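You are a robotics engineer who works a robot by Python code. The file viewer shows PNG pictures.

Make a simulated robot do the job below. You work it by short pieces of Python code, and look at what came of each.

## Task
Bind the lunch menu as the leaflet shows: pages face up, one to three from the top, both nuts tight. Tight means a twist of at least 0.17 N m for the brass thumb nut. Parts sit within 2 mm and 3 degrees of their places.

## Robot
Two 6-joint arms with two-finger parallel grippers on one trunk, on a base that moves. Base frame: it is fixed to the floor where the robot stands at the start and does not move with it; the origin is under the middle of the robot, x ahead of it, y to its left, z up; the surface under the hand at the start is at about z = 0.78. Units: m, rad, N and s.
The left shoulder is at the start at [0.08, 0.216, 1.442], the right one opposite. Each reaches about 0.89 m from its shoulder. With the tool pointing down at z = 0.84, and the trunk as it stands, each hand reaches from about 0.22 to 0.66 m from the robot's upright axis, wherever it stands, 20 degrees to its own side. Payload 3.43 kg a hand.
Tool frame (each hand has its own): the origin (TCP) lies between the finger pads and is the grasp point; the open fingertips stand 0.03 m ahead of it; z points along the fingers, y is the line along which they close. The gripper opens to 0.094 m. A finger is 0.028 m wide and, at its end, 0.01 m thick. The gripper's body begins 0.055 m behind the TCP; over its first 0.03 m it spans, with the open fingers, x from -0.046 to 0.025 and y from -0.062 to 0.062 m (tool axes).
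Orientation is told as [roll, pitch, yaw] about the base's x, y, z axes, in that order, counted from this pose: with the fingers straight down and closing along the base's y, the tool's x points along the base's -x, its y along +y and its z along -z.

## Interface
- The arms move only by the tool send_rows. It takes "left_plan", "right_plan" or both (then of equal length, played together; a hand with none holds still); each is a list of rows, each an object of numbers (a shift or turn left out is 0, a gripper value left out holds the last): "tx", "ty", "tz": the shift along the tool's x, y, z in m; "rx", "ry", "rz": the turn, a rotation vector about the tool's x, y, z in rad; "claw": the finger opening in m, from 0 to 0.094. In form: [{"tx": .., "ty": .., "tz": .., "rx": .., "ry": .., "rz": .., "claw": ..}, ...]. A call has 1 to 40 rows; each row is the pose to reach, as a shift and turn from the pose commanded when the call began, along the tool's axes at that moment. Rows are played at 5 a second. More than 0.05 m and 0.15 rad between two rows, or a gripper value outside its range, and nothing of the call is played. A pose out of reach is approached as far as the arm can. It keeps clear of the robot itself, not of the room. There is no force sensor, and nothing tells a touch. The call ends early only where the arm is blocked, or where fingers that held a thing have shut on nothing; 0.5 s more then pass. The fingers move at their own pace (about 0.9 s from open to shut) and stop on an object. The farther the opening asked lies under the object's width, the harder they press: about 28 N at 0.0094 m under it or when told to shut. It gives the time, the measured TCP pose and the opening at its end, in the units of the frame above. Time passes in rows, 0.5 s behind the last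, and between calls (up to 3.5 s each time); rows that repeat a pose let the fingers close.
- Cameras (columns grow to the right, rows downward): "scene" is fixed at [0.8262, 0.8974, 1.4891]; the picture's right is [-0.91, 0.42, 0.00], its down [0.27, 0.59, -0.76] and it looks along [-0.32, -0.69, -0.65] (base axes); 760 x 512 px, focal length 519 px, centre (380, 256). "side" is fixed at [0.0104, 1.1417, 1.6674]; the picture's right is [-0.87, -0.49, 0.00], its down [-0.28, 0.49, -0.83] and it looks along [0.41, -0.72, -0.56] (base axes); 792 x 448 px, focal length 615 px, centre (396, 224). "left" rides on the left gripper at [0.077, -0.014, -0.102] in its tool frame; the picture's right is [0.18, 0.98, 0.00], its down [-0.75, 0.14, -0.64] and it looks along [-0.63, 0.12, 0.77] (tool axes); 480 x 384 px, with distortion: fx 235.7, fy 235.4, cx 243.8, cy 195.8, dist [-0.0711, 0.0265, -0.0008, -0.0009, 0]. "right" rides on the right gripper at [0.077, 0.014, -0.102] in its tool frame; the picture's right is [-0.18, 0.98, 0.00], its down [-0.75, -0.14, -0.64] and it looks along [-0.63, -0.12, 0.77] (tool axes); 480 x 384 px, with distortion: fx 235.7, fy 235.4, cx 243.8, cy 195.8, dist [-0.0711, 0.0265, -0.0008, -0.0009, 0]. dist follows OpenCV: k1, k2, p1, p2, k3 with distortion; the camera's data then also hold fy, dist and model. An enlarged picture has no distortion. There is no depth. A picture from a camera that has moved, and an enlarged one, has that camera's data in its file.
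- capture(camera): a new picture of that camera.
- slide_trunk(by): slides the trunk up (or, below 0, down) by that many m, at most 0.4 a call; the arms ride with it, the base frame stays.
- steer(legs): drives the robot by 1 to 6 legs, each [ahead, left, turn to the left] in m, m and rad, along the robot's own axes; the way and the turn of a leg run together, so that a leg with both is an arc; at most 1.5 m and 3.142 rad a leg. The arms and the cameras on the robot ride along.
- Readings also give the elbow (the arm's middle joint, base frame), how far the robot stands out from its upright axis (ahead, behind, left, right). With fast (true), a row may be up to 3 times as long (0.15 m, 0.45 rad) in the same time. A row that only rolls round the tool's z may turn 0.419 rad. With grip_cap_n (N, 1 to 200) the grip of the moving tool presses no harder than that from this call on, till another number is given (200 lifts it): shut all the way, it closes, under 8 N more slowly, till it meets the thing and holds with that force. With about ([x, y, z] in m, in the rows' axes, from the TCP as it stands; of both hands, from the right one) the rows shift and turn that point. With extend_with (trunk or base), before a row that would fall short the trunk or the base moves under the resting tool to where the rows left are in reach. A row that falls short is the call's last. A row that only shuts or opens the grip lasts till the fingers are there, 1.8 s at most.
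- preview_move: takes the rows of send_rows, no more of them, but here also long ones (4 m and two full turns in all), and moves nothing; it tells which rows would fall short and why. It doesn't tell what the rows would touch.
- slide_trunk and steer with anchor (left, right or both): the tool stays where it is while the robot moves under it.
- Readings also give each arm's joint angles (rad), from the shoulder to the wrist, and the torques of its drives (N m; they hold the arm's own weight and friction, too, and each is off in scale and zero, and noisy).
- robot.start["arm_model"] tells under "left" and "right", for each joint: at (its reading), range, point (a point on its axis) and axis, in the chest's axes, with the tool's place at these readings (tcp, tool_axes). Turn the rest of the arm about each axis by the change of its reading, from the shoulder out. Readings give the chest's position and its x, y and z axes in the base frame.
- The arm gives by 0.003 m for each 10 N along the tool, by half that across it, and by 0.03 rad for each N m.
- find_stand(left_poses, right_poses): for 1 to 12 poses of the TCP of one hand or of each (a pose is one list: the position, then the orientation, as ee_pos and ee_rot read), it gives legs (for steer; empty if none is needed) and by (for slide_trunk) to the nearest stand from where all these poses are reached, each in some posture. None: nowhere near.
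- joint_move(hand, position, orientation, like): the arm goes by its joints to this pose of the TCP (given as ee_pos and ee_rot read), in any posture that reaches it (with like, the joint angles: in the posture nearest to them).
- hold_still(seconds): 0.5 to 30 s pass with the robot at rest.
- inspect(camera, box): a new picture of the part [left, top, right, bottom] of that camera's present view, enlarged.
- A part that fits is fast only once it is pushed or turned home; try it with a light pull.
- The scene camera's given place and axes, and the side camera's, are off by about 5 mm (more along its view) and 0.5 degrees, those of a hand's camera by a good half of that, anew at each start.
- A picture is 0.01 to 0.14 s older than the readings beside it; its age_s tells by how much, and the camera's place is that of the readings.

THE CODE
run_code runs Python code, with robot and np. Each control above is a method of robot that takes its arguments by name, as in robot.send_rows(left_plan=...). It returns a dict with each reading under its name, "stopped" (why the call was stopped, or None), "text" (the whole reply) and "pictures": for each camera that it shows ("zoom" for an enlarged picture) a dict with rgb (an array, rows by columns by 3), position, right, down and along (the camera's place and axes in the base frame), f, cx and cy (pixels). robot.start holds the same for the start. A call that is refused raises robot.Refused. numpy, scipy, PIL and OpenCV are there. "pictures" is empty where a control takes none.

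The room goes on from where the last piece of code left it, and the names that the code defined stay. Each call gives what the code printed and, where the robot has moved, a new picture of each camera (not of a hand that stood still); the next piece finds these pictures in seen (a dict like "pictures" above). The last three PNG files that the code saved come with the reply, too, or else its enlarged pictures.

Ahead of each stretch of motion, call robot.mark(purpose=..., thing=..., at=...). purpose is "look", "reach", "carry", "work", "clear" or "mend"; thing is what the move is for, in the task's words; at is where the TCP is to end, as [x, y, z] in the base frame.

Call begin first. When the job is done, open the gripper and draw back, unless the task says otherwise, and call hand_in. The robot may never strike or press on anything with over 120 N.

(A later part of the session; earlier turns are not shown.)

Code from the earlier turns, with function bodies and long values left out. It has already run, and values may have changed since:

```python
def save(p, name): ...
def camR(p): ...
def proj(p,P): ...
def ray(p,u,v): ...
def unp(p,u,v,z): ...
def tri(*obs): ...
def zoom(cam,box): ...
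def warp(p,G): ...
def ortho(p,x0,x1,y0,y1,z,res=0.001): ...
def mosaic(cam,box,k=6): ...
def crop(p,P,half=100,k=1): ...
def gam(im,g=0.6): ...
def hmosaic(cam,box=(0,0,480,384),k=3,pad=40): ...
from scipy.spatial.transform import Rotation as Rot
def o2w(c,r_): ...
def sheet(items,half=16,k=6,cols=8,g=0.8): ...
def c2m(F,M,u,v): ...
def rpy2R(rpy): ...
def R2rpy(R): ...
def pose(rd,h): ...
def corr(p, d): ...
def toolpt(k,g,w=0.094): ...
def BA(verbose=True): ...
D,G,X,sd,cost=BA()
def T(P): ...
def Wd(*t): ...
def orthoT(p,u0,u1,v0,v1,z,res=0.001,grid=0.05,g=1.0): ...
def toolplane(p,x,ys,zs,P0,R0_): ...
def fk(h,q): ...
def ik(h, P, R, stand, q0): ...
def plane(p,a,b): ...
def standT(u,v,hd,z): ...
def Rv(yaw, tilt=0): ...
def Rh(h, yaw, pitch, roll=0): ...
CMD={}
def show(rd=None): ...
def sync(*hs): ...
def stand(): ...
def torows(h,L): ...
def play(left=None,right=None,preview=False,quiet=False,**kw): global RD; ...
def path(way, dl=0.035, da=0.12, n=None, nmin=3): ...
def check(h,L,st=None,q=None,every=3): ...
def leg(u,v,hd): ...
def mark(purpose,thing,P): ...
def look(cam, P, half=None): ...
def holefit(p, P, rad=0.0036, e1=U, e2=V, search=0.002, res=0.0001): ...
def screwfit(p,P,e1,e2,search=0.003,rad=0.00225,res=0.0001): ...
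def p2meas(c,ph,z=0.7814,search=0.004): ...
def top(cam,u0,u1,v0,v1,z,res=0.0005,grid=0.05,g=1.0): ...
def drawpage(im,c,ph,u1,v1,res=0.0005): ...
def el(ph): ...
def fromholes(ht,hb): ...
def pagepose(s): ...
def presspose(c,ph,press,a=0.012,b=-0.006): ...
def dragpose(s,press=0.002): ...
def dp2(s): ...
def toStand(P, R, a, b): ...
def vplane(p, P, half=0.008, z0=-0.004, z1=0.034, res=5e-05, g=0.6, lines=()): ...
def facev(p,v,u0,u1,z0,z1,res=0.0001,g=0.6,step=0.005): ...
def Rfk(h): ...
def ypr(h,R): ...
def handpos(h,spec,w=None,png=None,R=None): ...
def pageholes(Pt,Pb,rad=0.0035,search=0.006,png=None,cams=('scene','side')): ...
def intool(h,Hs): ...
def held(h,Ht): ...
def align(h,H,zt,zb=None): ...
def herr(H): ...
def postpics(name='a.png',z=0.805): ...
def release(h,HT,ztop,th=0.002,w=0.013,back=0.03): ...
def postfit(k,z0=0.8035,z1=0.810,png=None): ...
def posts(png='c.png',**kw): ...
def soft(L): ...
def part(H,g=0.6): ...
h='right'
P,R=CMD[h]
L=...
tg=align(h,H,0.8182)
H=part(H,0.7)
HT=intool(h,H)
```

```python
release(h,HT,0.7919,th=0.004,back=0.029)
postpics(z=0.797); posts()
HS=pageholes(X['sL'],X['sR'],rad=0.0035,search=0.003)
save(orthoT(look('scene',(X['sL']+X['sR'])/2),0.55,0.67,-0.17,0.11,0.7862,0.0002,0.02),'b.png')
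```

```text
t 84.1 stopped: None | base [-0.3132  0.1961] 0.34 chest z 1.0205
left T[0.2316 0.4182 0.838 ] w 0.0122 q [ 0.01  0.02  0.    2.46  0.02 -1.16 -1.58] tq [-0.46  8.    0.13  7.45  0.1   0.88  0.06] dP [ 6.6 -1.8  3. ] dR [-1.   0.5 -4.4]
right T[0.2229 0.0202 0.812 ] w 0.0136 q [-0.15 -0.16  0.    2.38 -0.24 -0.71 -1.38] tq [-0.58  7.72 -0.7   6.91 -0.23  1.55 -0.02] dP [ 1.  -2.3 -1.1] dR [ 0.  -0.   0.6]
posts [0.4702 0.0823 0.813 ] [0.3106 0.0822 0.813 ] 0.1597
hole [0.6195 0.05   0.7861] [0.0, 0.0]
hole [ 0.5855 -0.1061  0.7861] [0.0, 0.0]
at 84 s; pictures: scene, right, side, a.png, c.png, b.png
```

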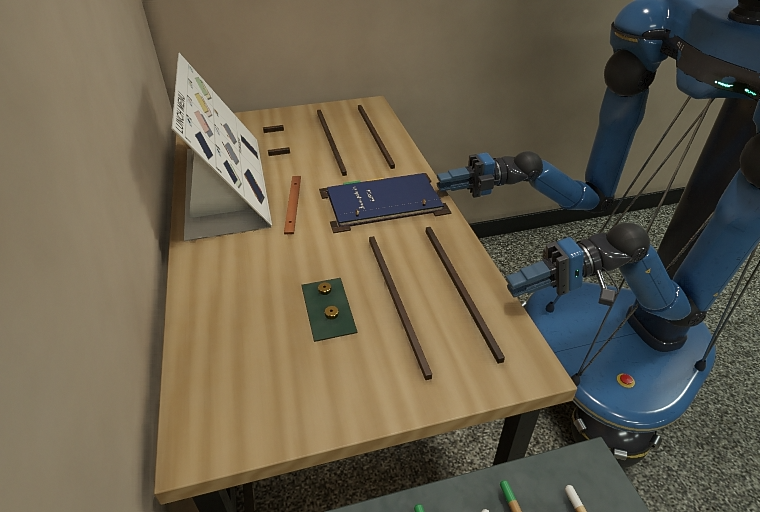

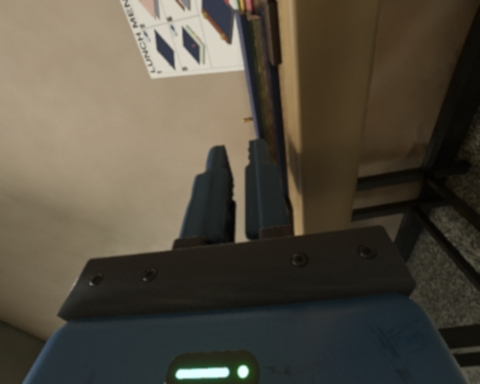

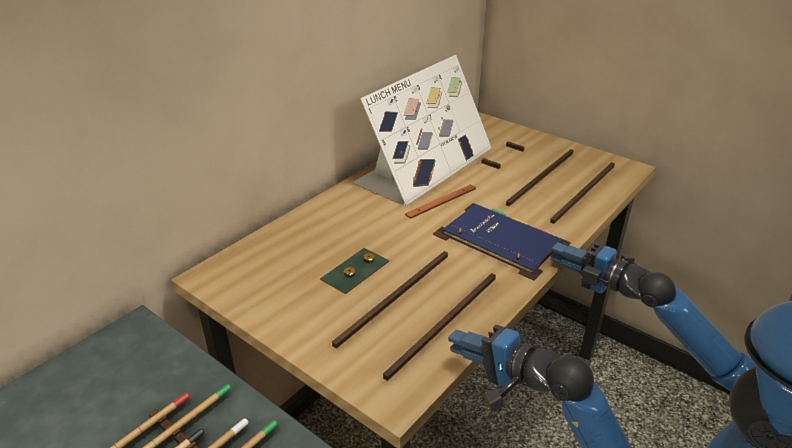

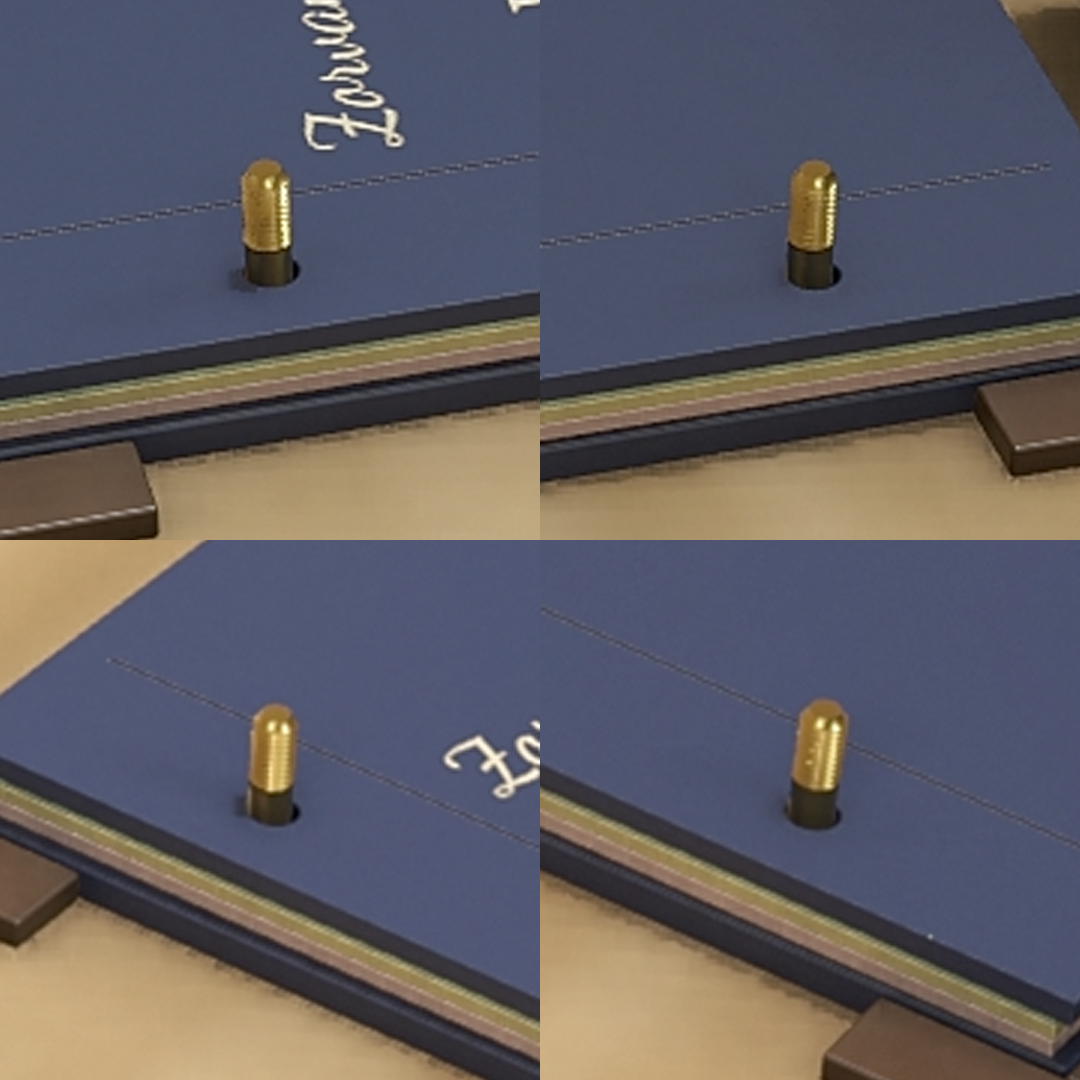

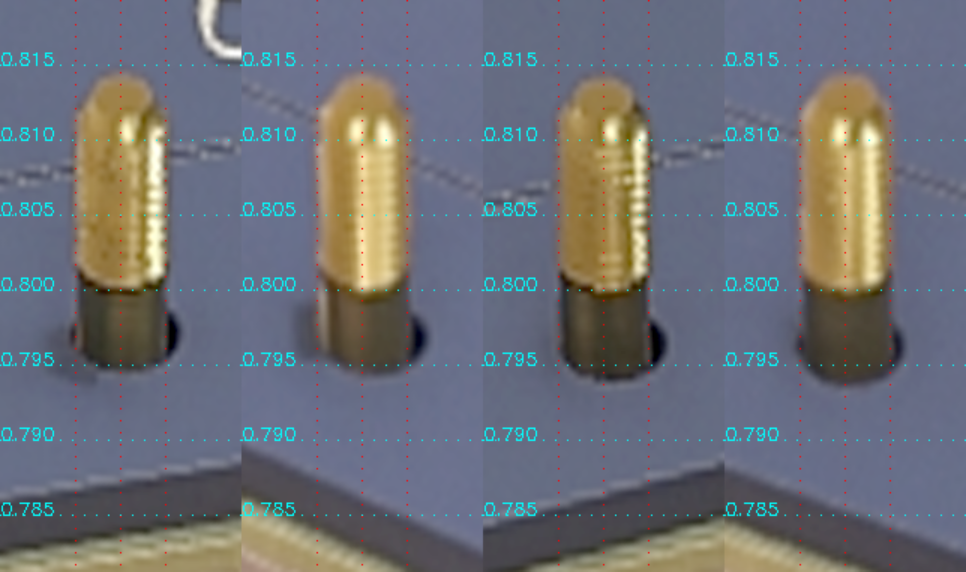

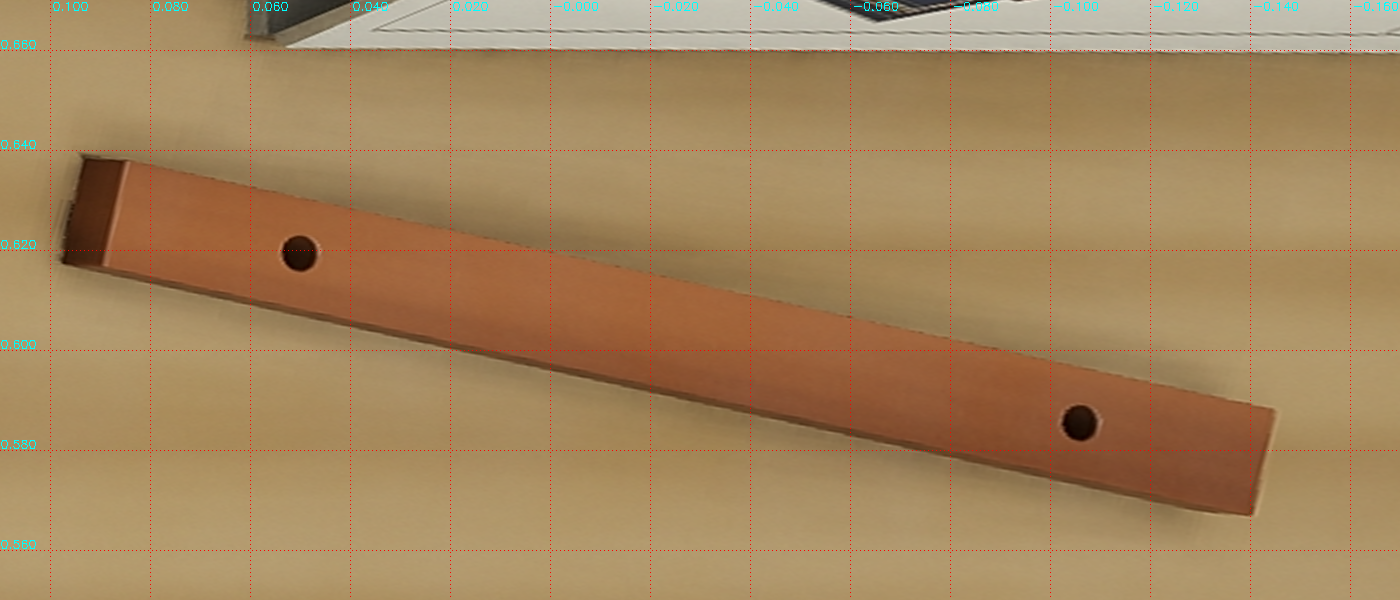

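```python
SC=standT(0.02,0.07,0,1.41)
Sc=(HS[0]+HS[1])/2; ds=T(HS[0]-HS[1]); ys=np.degrees(np.arctan2(ds[1],ds[0])); print(T(Sc),ys)
sync()
a=toStand(*CMD['right'],stand(),SC); b=toStand(*CMD['left'],stand(),SC)
LR=path([(*a,None),(np.r_[Sc[:2],0.835],Rv(ys),0.04)])
q=check('right',LR,SC); check('right',[(np.r_[Sc[:2],0.811],Rv(ys),0),(Wd(0.5,0.03,0.87),Rv(40),0),(Wd(0.39,0.082,0.86),Rv(0),0),(Wd(0.39,0.082,0.828),Rv(0),0),(Wd(0.39,-0.05,0.88),Rv(0),0),(Wd(0.39,-0.25,0.89),Rv(0),0)],SC,q,1)
LL=path([(*b,None),(Wd(0.5835,0.2888,0.84),Rv(0),0.04)])
q=check('left',LL,SC); check('left',[(Wd(0.583,0.355,0.814),Rv(0),0),(Wd(0.47,0.082,0.86),Rv(130),0),(Wd(0.47,0.082,0.83),Rv(130),0),(Wd(0.31,0.082,0.86),Rv(115),0),(Wd(0.31,0.082,0.88),Rv(115),0)],SC,q,1)
```

```text
[ 0.6025 -0.0281  0.7861] 77.73731122170197
0 [-0.16 -0.16  0.    2.38 -0.26 -0.74 -1.36] 0.0 tcp [ 0.556 -0.107  1.194] elb [ 0.08  -0.149  1.046] wr [ 0.352 -0.105  1.209]
3 [-0.22 -0.1   0.    2.27 -0.28 -1.03 -1.29] 0.0 tcp [ 0.566 -0.09   1.117] elb [ 0.102 -0.145  1.046] wr [ 0.377 -0.083  1.196]
6 [-0.25  0.02  0.    2.07 -0.24 -1.29 -1.23] 0.0 tcp [ 0.577 -0.072  1.032] elb [ 0.141 -0.135  1.048] wr [ 0.427 -0.062  1.171]
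9 [-0.25  0.17  0.    1.74 -0.15 -1.47 -1.18] 0.0 tcp [ 0.588 -0.053  0.947] elb [ 0.193 -0.122  1.059] wr [ 0.495 -0.045  1.13 ]
12 [-0.24  0.38  0.    1.24 -0.04 -1.51 -1.13] 0.0 tcp [ 0.599 -0.034  0.863] elb [ 0.265 -0.106  1.088] wr [ 0.575 -0.032  1.067]
14 [-0.23  0.49  0.    0.98  0.   -1.47 -1.13] 0.0 tcp [ 0.602 -0.028  0.835] elb [ 0.298 -0.099  1.108] wr [ 0.603 -0.028  1.04 ]
max joint step 0.201
0 [-0.23  0.52  0.    0.86  0.   -1.38 -1.13] 0.0 tcp [ 0.602 -0.028  0.811] elb [ 0.306 -0.097  1.114] wr [ 0.603 -0.028  1.016]
1 [-0.41  0.23  0.    1.49  0.   -1.72 -0.28] 0.0 tcp [0.5  0.03 0.87] elb [ 0.207 -0.098  1.065] wr [0.5   0.03  1.075]
2 [-0.66  0.03  0.    1.7   0.   -1.74  0.67] 0.0 tcp [0.39  0.082 0.86 ] elb [ 0.139 -0.115  1.049] wr [0.39  0.082 1.065]
3 [-0.66  0.03  0.    1.6   0.   -1.64  0.67] 0.0 tcp [0.39  0.082 0.828] elb [ 0.139 -0.115  1.049] wr [0.39  0.082 1.033]
4 [-0.32 -0.13  0.    1.94  0.   -1.81  0.32] 0.0 tcp [ 0.39 -0.05  0.88] elb [ 0.089 -0.149  1.046] wr [ 0.39  -0.05   1.085]
5 [ 0.35 -0.12  0.    1.96 -0.   -1.84 -0.35] 0.0 tcp [ 0.39 -0.25  0.89] elb [ 0.093 -0.143  1.046] wr [ 0.39  -0.25   1.095]
max joint step 0.95
0 [ 0.01  0.01  0.    2.46  0.   -1.16 -1.56] 0.0 tcp [0.566 0.289 1.222] elb [0.142 0.286 1.048] wr [0.368 0.288 1.274]
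3 [-0.09  0.    0.    2.36 -0.25 -1.25 -1.2 ] 0.0 tcp [0.569 0.289 1.159] elb [0.137 0.282 1.048] wr [0.386 0.258 1.247]
6 [-0.15  0.04  0.    2.2  -0.37 -1.4  -0.87] 0.0 tcp [0.572 0.289 1.091] elb [0.149 0.278 1.049] wr [0.419 0.238 1.217]
9 [-0.15  0.1   0.    2.   -0.36 -1.53 -0.59] 0.0 tcp [0.575 0.289 1.022] elb [0.171 0.275 1.053] wr [0.461 0.233 1.183]
12 [-0.11  0.18  0.    1.76 -0.26 -1.6  -0.34] 0.0 tcp [0.578 0.289 0.954] elb [0.2   0.275 1.06 ] wr [0.508 0.242 1.141]
15 [-0.04  0.28  0.    1.45 -0.11 -1.61 -0.12] 0.0 tcp [0.581 0.289 0.885] elb [0.236 0.28  1.072] wr [0.555 0.266 1.087]
18 [ 0.01  0.37  0.    1.18  0.   -1.56 -0.01] 0.0 tcp [0.584 0.289 0.84 ] elb [0.267 0.287 1.086] wr [0.584 0.289 1.045]
max joint step 0.13
0 [ 0.14  0.41  0.    1.05  0.   -1.46 -0.14] 0.0 tcp [0.583 0.355 0.814] elb [0.275 0.311 1.092] wr [0.583 0.355 1.019]
1 [-0.5   0.18  0.    1.52  0.   -1.7   2.77] 0.0 tcp [0.47  0.082 0.86 ] elb [0.19  0.236 1.061] wr [0.47  0.082 1.065]
2 [-0.5   0.19  0.    1.42  0.   -1.61  2.77] 0.0 tcp [0.47  0.082 0.83 ] elb [0.191 0.236 1.061] wr [0.47  0.082 1.035]
3 [-0.77 -0.17  0.    1.92  0.   -1.74  2.78] 0.0 tcp [0.31  0.082 0.86 ] elb [0.081 0.304 1.047] wr [0.31  0.082 1.065]
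4 [-0.77 -0.17  0.    1.98  0.   -1.81  2.78] 0.0 tcp [0.31  0.082 0.88 ] elb [0.082 0.303 1.047] wr [0.31  0.082 1.085]
max joint step 2.914
at 84 s; pictures: none, as the robot has not moved
```

```python
THING='strip'; h='right'
mark('reach','binding strip',np.r_[Sc[:2],0.811])
RD=robot.slide_trunk(by=0.39); sync()
assert not RD['stopped']
RD=robot.steer(legs=[leg(0.02,0.06,0)]); sync(); show()
assert not RD['stopped']
LR=soft(path([(*CMD[h],0.0136),(np.r_[Sc[:2],0.828],Rv(ys),0.044)],dl=0.04))
play(right=LR)
Pm=handpos('right',{'scene':['c1','c2','c4','c3'],'side':['c1','c4','sm','sp']},png='b.png'); print(T(Pm-CMD[h][0]))
HS=pageholes(*HS,rad=0.0035,search=0.003,png='a.png')
print(T(Rot.from_matrix(Rfk(h)[1]@CMD[h][1].T).as_rotvec()))
```

```text
t 93.2 stopped: None | base [0.022  0.0653] 0.16 chest z 1.411
left T[0.5716 0.2792 1.2277] w 0.0122 q [ 0.01  0.02  0.    2.46  0.02 -1.16 -1.58] tq [-0.33  7.88 -0.12  7.89  0.05  0.89  0.08] dP [0. 0. 0.] dR [0. 0. 0.]
right T[ 0.5604 -0.1175  1.2009] w 0.0136 q [-0.15 -0.16  0.    2.38 -0.24 -0.71 -1.38] tq [-0.57  8.13 -0.71  7.63 -0.17  1.59 -0.08] dP [0. 0. 0.] dR [0. 0. 0.]
t 96.9 stopped: None | base [0.0219 0.0652] 0.16 chest z 1.4107
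left T[0.5707 0.2793 1.2276] w 0.0122 q [ 0.01  0.02  0.    2.46  0.02 -1.16 -1.58] tq [-0.14  7.27 -0.53  7.38  0.17  0.91  0.13] dP [-0.8  0.1 -0.1] dR [ 1. -1. -1.]
right T[ 0.602  -0.0259  0.8288] w 0.0445 q [-0.25  0.49  0.    0.96  0.   -1.45 -1.11] tq [-1.28 20.43 -0.39  6.8   0.04  0.17  0.03] dP [-0.5  2.2  0.8] dR [0.2 1.  2.1]
right seen - read [ 0.11 -0.18  1.07] ['scc1', 'scc2', 'scc4', 'scc3', 'sic1', 'sic4'] res [-0.9  0.1 -0.4 -0.1  0.7 -0.2  0.5 -0.2 -0.8 -0.2  0.5  0.7] T [ 0.6021 -0.0261  0.8299]
[-0.0004  0.002   0.0019]
hole [0.6194 0.05   0.7861] [0.0, 0.0]
hole [ 0.5855 -0.1061  0.7861] [0.0, 0.0]
[-0.001   0.0038  0.0039]
at 97 s; pictures: scene, right, left, side, b.png
```

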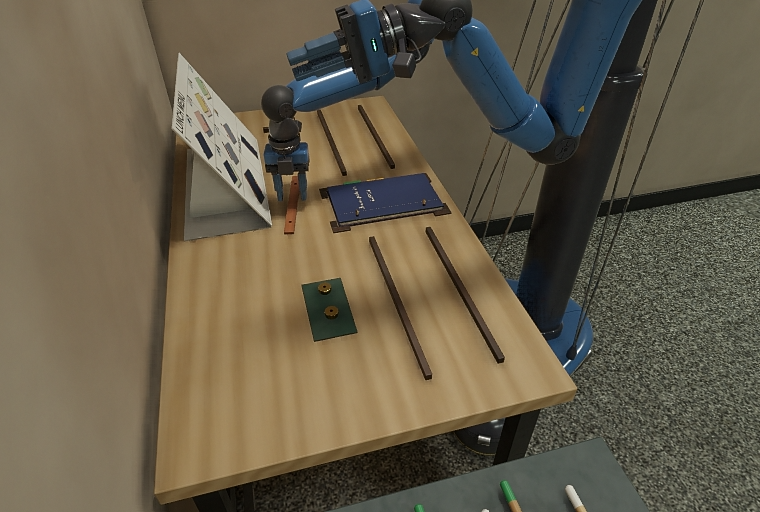

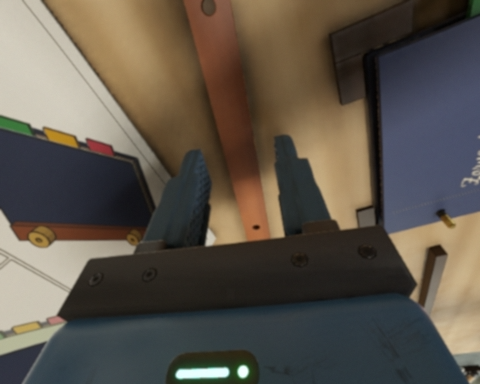

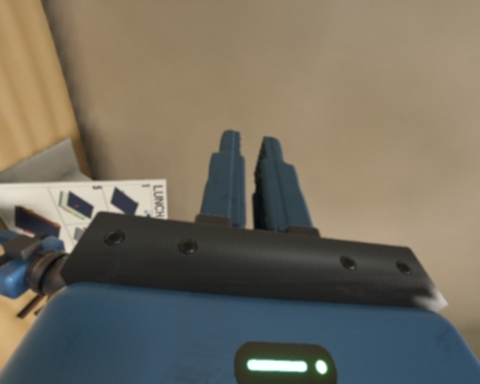

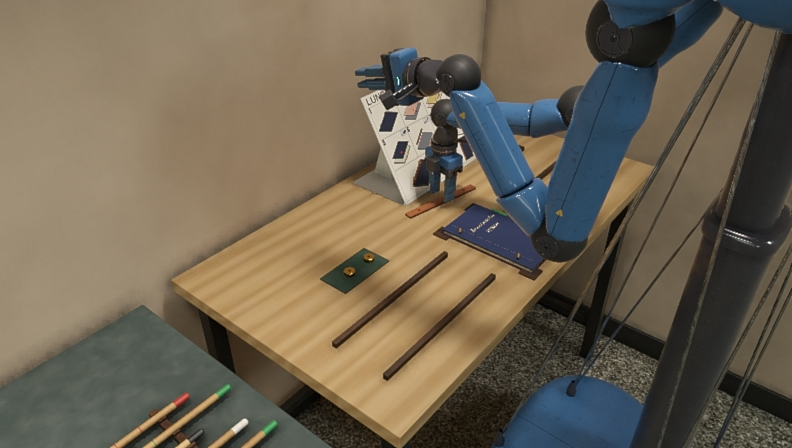

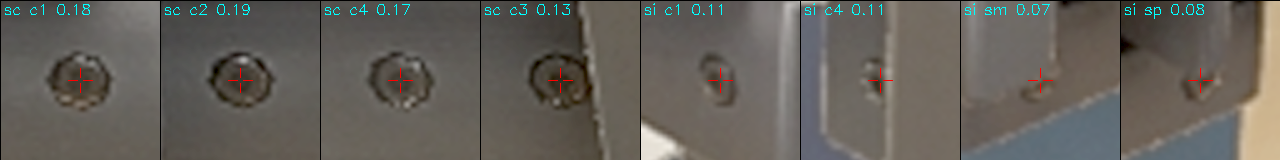

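```python
CMD[h]=(Wd(0.6022,-0.0262,0.8294),Rot.from_rotvec(Wd(-0.0004,0.002,0.003)).as_matrix()@CMD[h][1])
Pg=np.r_[Sc[:2],0.8113]
L=path([(*CMD[h],0.044),(Pg,Rv(ys),0.034)],n=4)+[(Pg,Rv(ys),0.0)]
play(right=L)
H=pageholes(*HS,rad=0.0035,search=0.004)
save(gam(np.vstack([look('scene',Sc)['rgb'][100:400],look('side',Sc)['rgb'][70:370,:760]]),0.8),'a.png')
```

```text
t 98.4 stopped: None | base [0.0219 0.0653] 0.16 chest z 1.4107
left T[0.5708 0.2793 1.2276] w 0.0122 q [ 0.01  0.02  0.    2.46  0.02 -1.16 -1.58] tq [-0.17  7.42 -0.31  7.29  0.03  0.87  0.08] dP [-0.7  0.1 -0.1] dR [ 1. -1. -1.]
right T[ 0.6028 -0.0297  0.811 ] w 0.021 q [-0.24  0.51  0.    0.88 -0.   -1.38 -1.12] tq [-0.69 20.86 -0.6   6.36  0.    0.28  0.06] dP [ 0.3 -1.6 -0.3] dR [-1.1 -4.9  3.1]
hole [0.6192 0.0501 0.7862] [0.0, 0.0]
hole [ 0.584  -0.1039  0.7881] [0.0004, 0.0004]
at 98 s; pictures: scene, right, side, a.png
```

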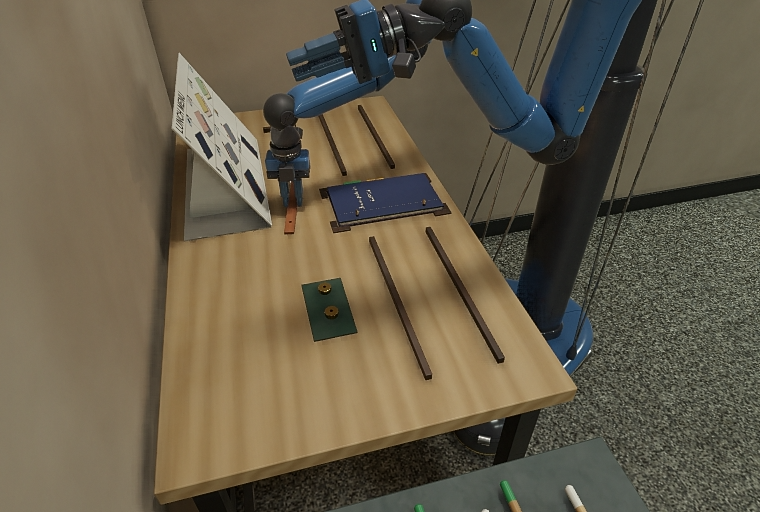

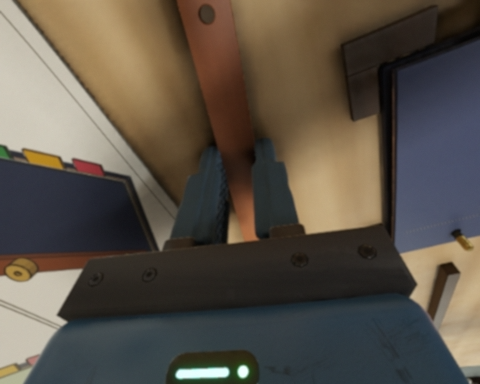

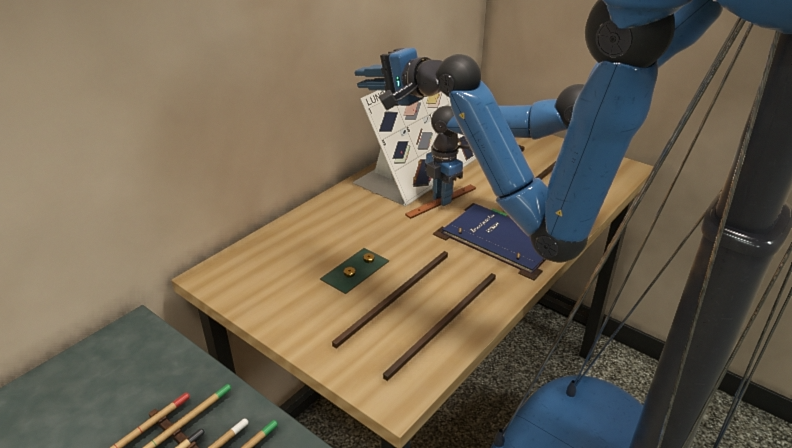

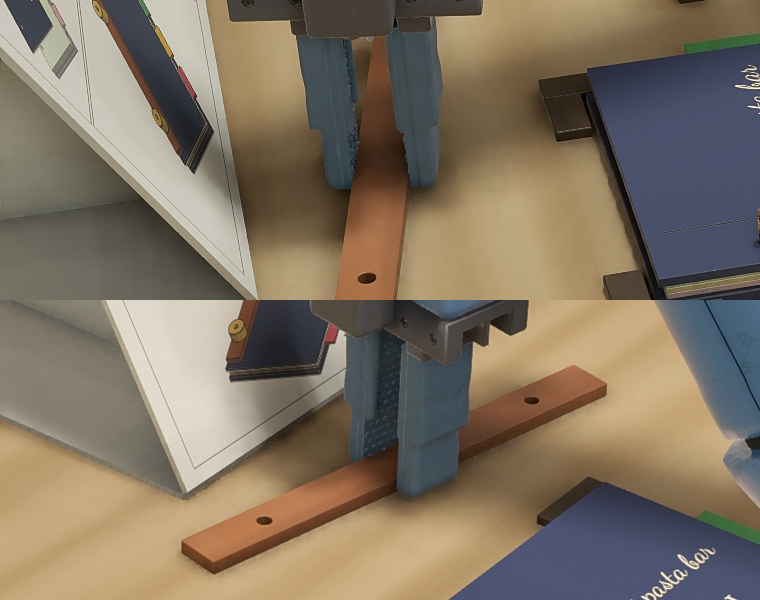

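```python
HT=intool(h,HS); P,R=CMD[h]
tg=align(h,HS,0.824); print(T(tg[0]))
mark('carry','binding strip',tg[0]-[0,0,0.021])
L=soft(path([(P,R,None),(P+Wd(-0.008,0.002,0.028),Rv(ys-1),None),(Wd(0.53,0.01,0.866),Rv(56),None),(tg[0]+Wd(0.02,-0.008,0.012),Rv(7),None),tg],dl=0.035,da=0.125))
print('max u of strip end',max(T(P_+R_@(HT[0]+(HT[0]-HT[1])*0.25))[0] for P_,R_,_ in L))
play(right=L)
H=pageholes(*held(h,HT),rad=0.0035); herr(H); postpics()
```

```text
[0.3904 0.0822 0.8492]
max u of strip end 0.6266717895422419
t 101.8 stopped: None | base [0.0219 0.0653] 0.16 chest z 1.4107
left T[0.5707 0.2794 1.2276] w 0.0122 q [ 0.01  0.02  0.    2.46  0.02 -1.16 -1.58] tq [-0.41  7.3  -0.4   7.63  0.05  0.88  0.12] dP [-0.8  0.2 -0.1] dR [ 1. -1. -1.]
right T[0.3893 0.08   0.8493] w 0.021 q [-0.68  0.04  0.    1.66  0.   -1.7   0.68] tq [-0.77 12.02 -0.71  7.29  0.02  0.11 -0.06] dP [-1.1 -2.2  0.1] dR [0.  1.  1.4]
hole [0.4708 0.0812 0.8236] [0.0, 0.0]
hole [0.3112 0.0811 0.8231] [0.0, 0.0]
hole - post mm [array([ 0.57, -1.06, 10.63]), array([ 0.59, -1.05, 10.15])]
at 102 s; pictures: scene, right, side, a.png
```

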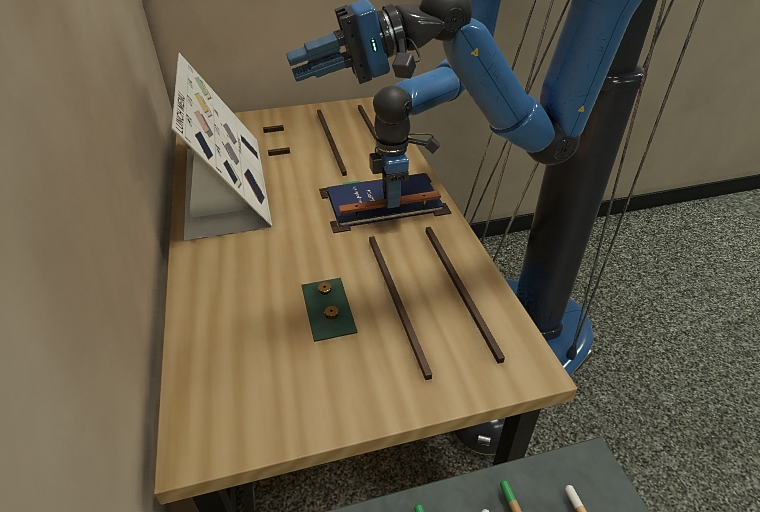

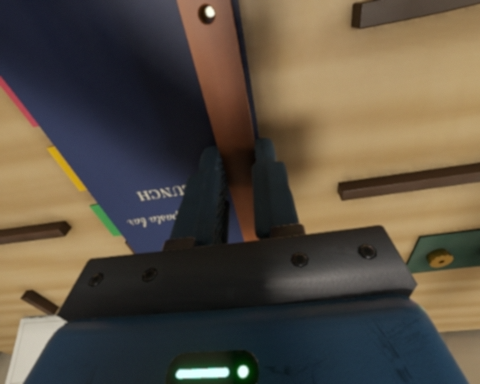

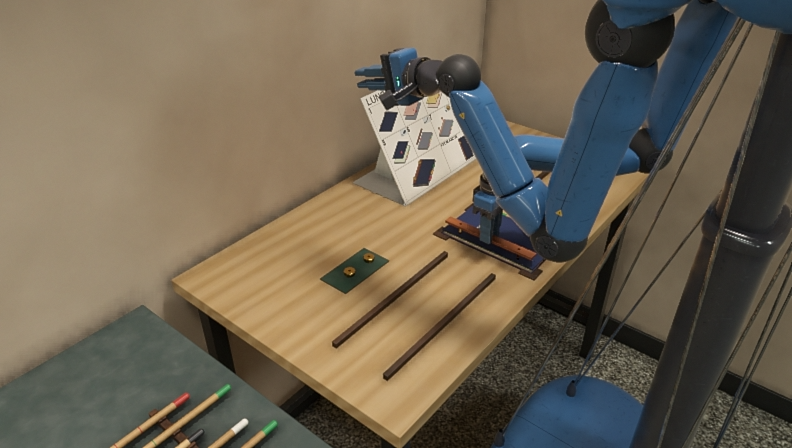

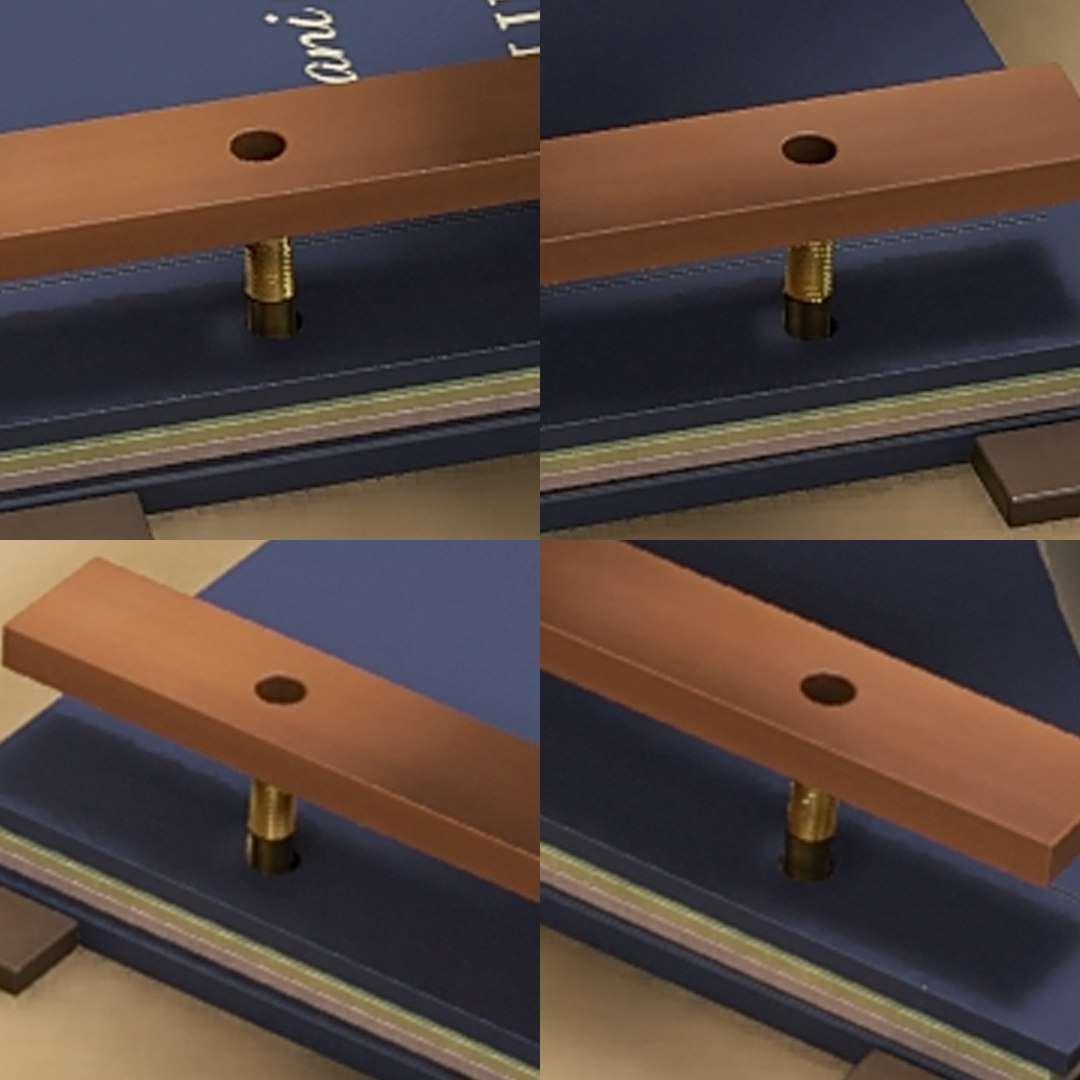

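```python
H=part(pageholes(*held(h,HT),search=0.004),0.85)
HT=intool(h,H); tg=align(h,H,0.8205)
play(right=path([(*CMD[h],None),tg],n=2),quiet=True)
H=pageholes(*held(h,HT),search=0.003); herr(H); postpics()
```

```text
hole [0.4708 0.0812 0.8236] [0.0, 0.0]
hole [0.3112 0.0811 0.8231] [0.0, 0.0]
hole [0.4701 0.0819 0.8215] [0.0001, 0.0001]
hole [0.3106 0.0817 0.821 ] [0.0001, 0.0001]
hole - post mm [array([-0.11, -0.32,  8.54]), array([-0.04, -0.5 ,  8.04])]
at 103 s; pictures: scene, side, a.png
```

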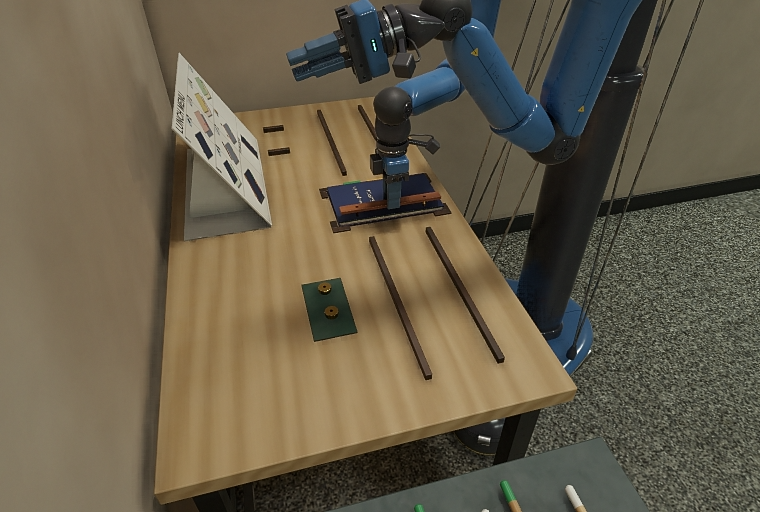

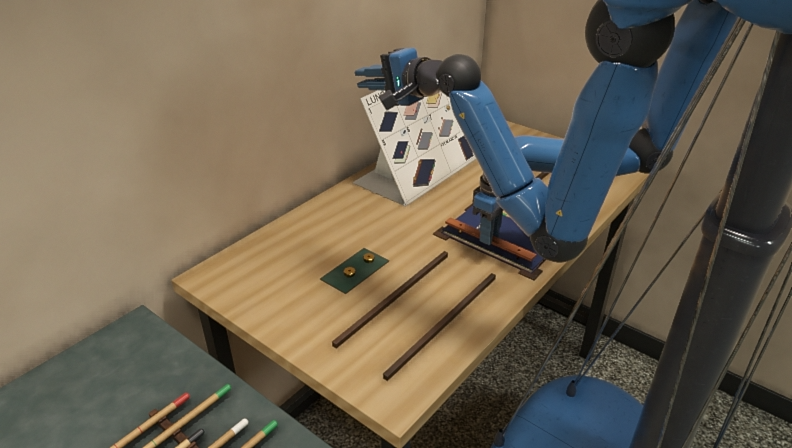

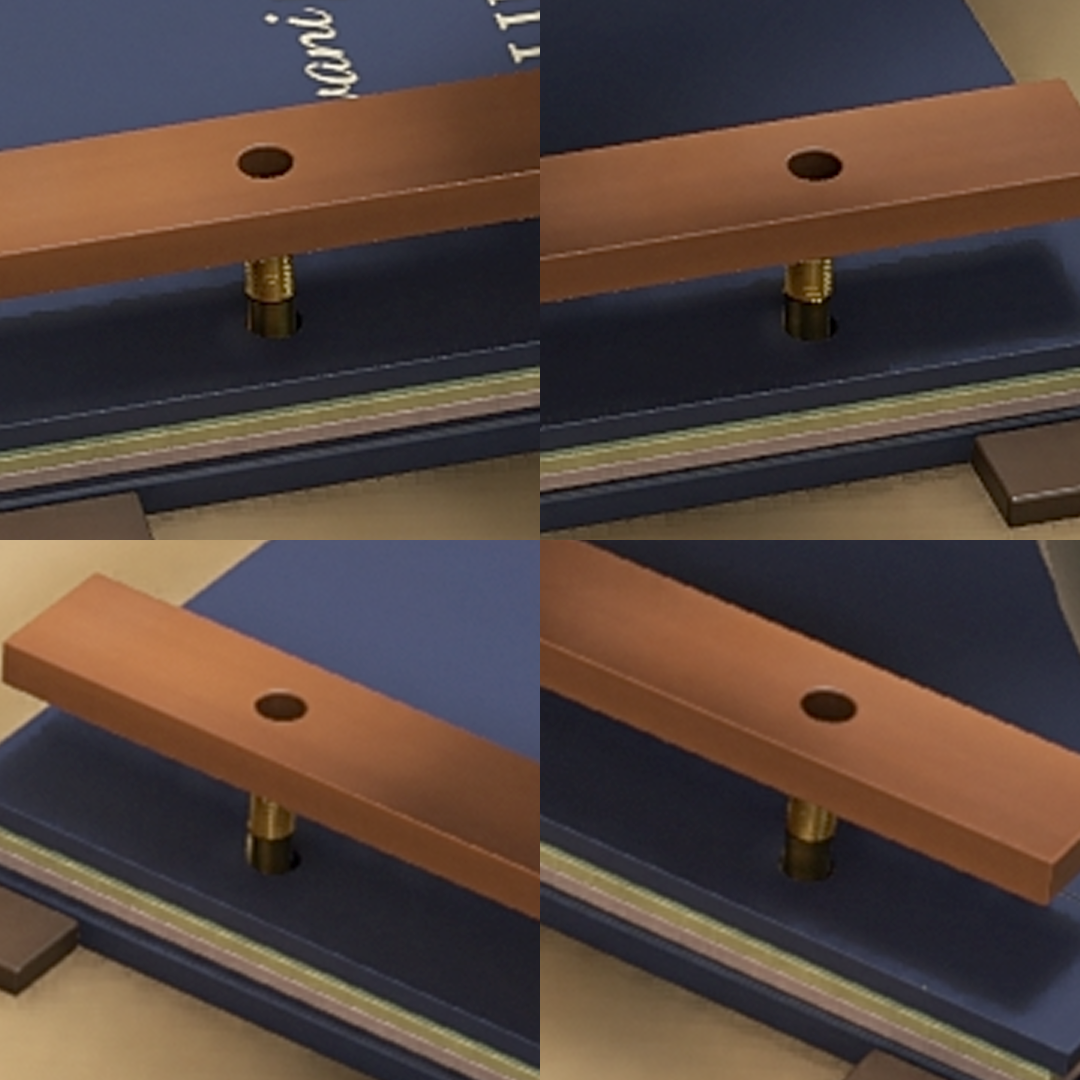

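```python
H=part(H,0.7); HT=intool(h,H)
play(right=[align(h,H,z) for z in (0.8195,0.8175,0.815,0.811,0.807,0.804,0.8028)])
postpics(); posts(z0=0.8055,z1=0.8105)
```

```text
t 104.0 stopped: None | base [0.0219 0.0653] 0.16 chest z 1.4108
left T[0.5705 0.2793 1.2278] w 0.0122 q [ 0.01  0.02  0.    2.46  0.02 -1.16 -1.58] tq [ 0.34  7.7  -0.3   7.45  0.11  0.95  0.07] dP [-1.   0.1  0.1] dR [ 1. -1. -1.]
right T[0.3883 0.0814 0.8287] w 0.021 q [-0.69  0.04  0.    1.6   0.   -1.64  0.68] tq [-0.37 10.37 -0.59  5.55  0.11  0.32 -0.11] dP [-1.8 -2.   0.9] dR [ 0.  -3.2  2.3]
posts [0.4698 0.0823 0.813 ] [0.3104 0.0823 0.813 ] 0.1594
at 104 s; pictures: scene, right, side, a.png, c.png
```

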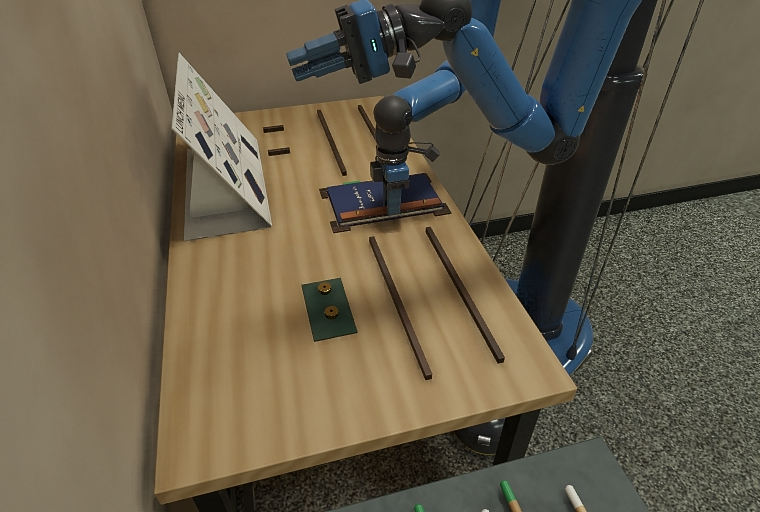

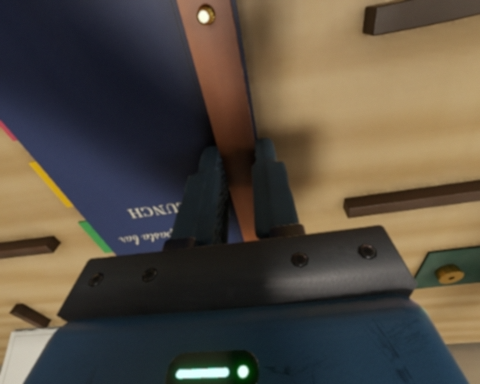

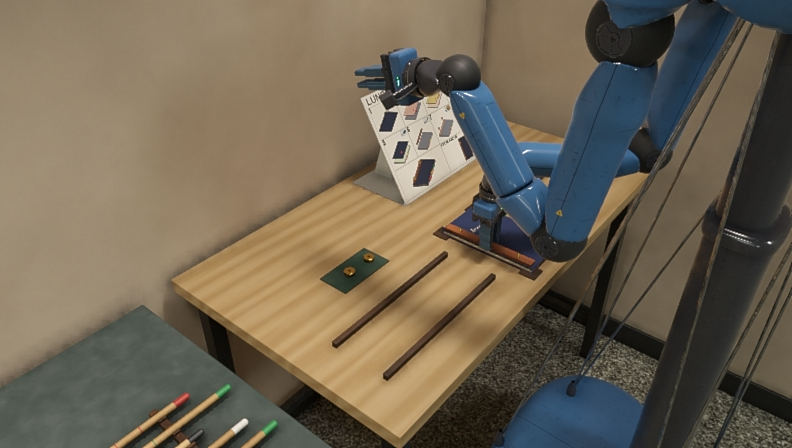

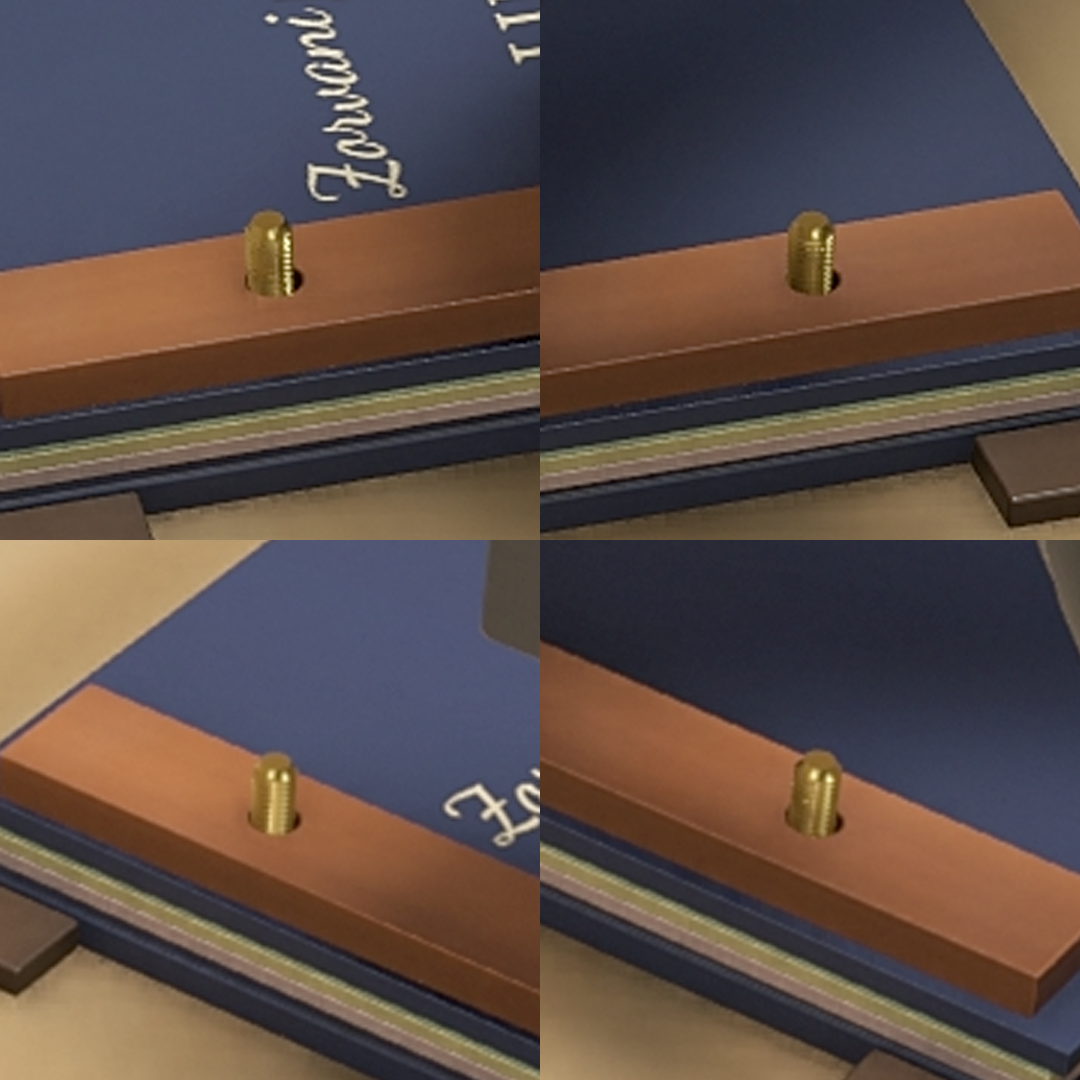

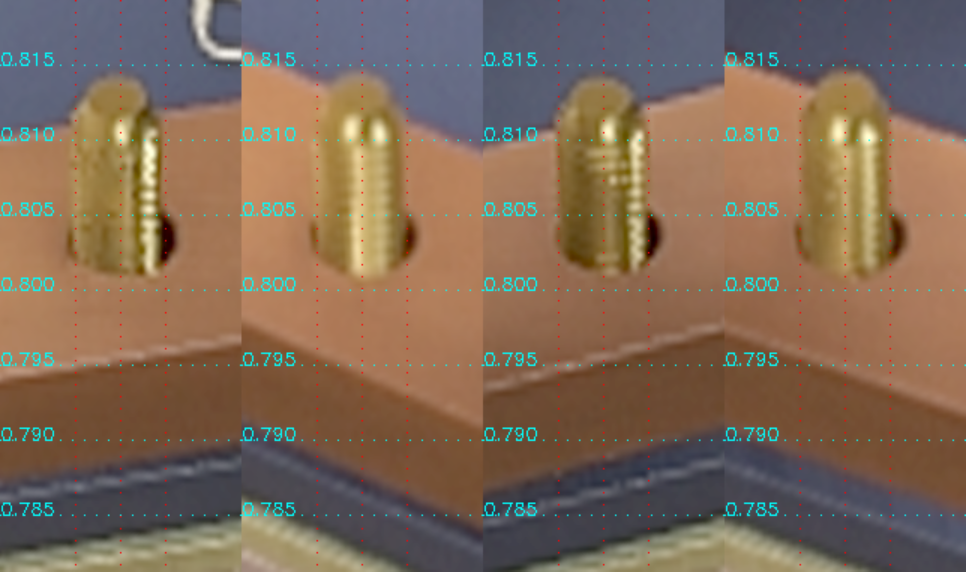

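```python
HN=pageholes(X['nA'],X['nB'],rad=0.0032,search=0.003)
ims=[]
for Q in HN:
    t=T(Q); ims.append(np.hstack([orthoT(look(c,Q),t[0]-0.02,t[0]+0.02,t[1]-0.02,t[1]+0.02,t[2],0.00008,0)[:500,:500] for c in ('scene','side')]))
save(gam(np.vstack(ims),0.7),'a.png')
save(np.hstack([vplane(look(c,HN[1]),np.r_[HN[1][:2],0.7827],half=0.016,z0=-0.014,z1=0.026)[0] for c in ('scene','side')]),'b.png')
```

```text
hole [0.5829 0.3553 0.7943] [0.0, 0.0]
hole [0.5834 0.2889 0.7943] [0.0, 0.0]
at 104 s; pictures: a.png, b.png
```

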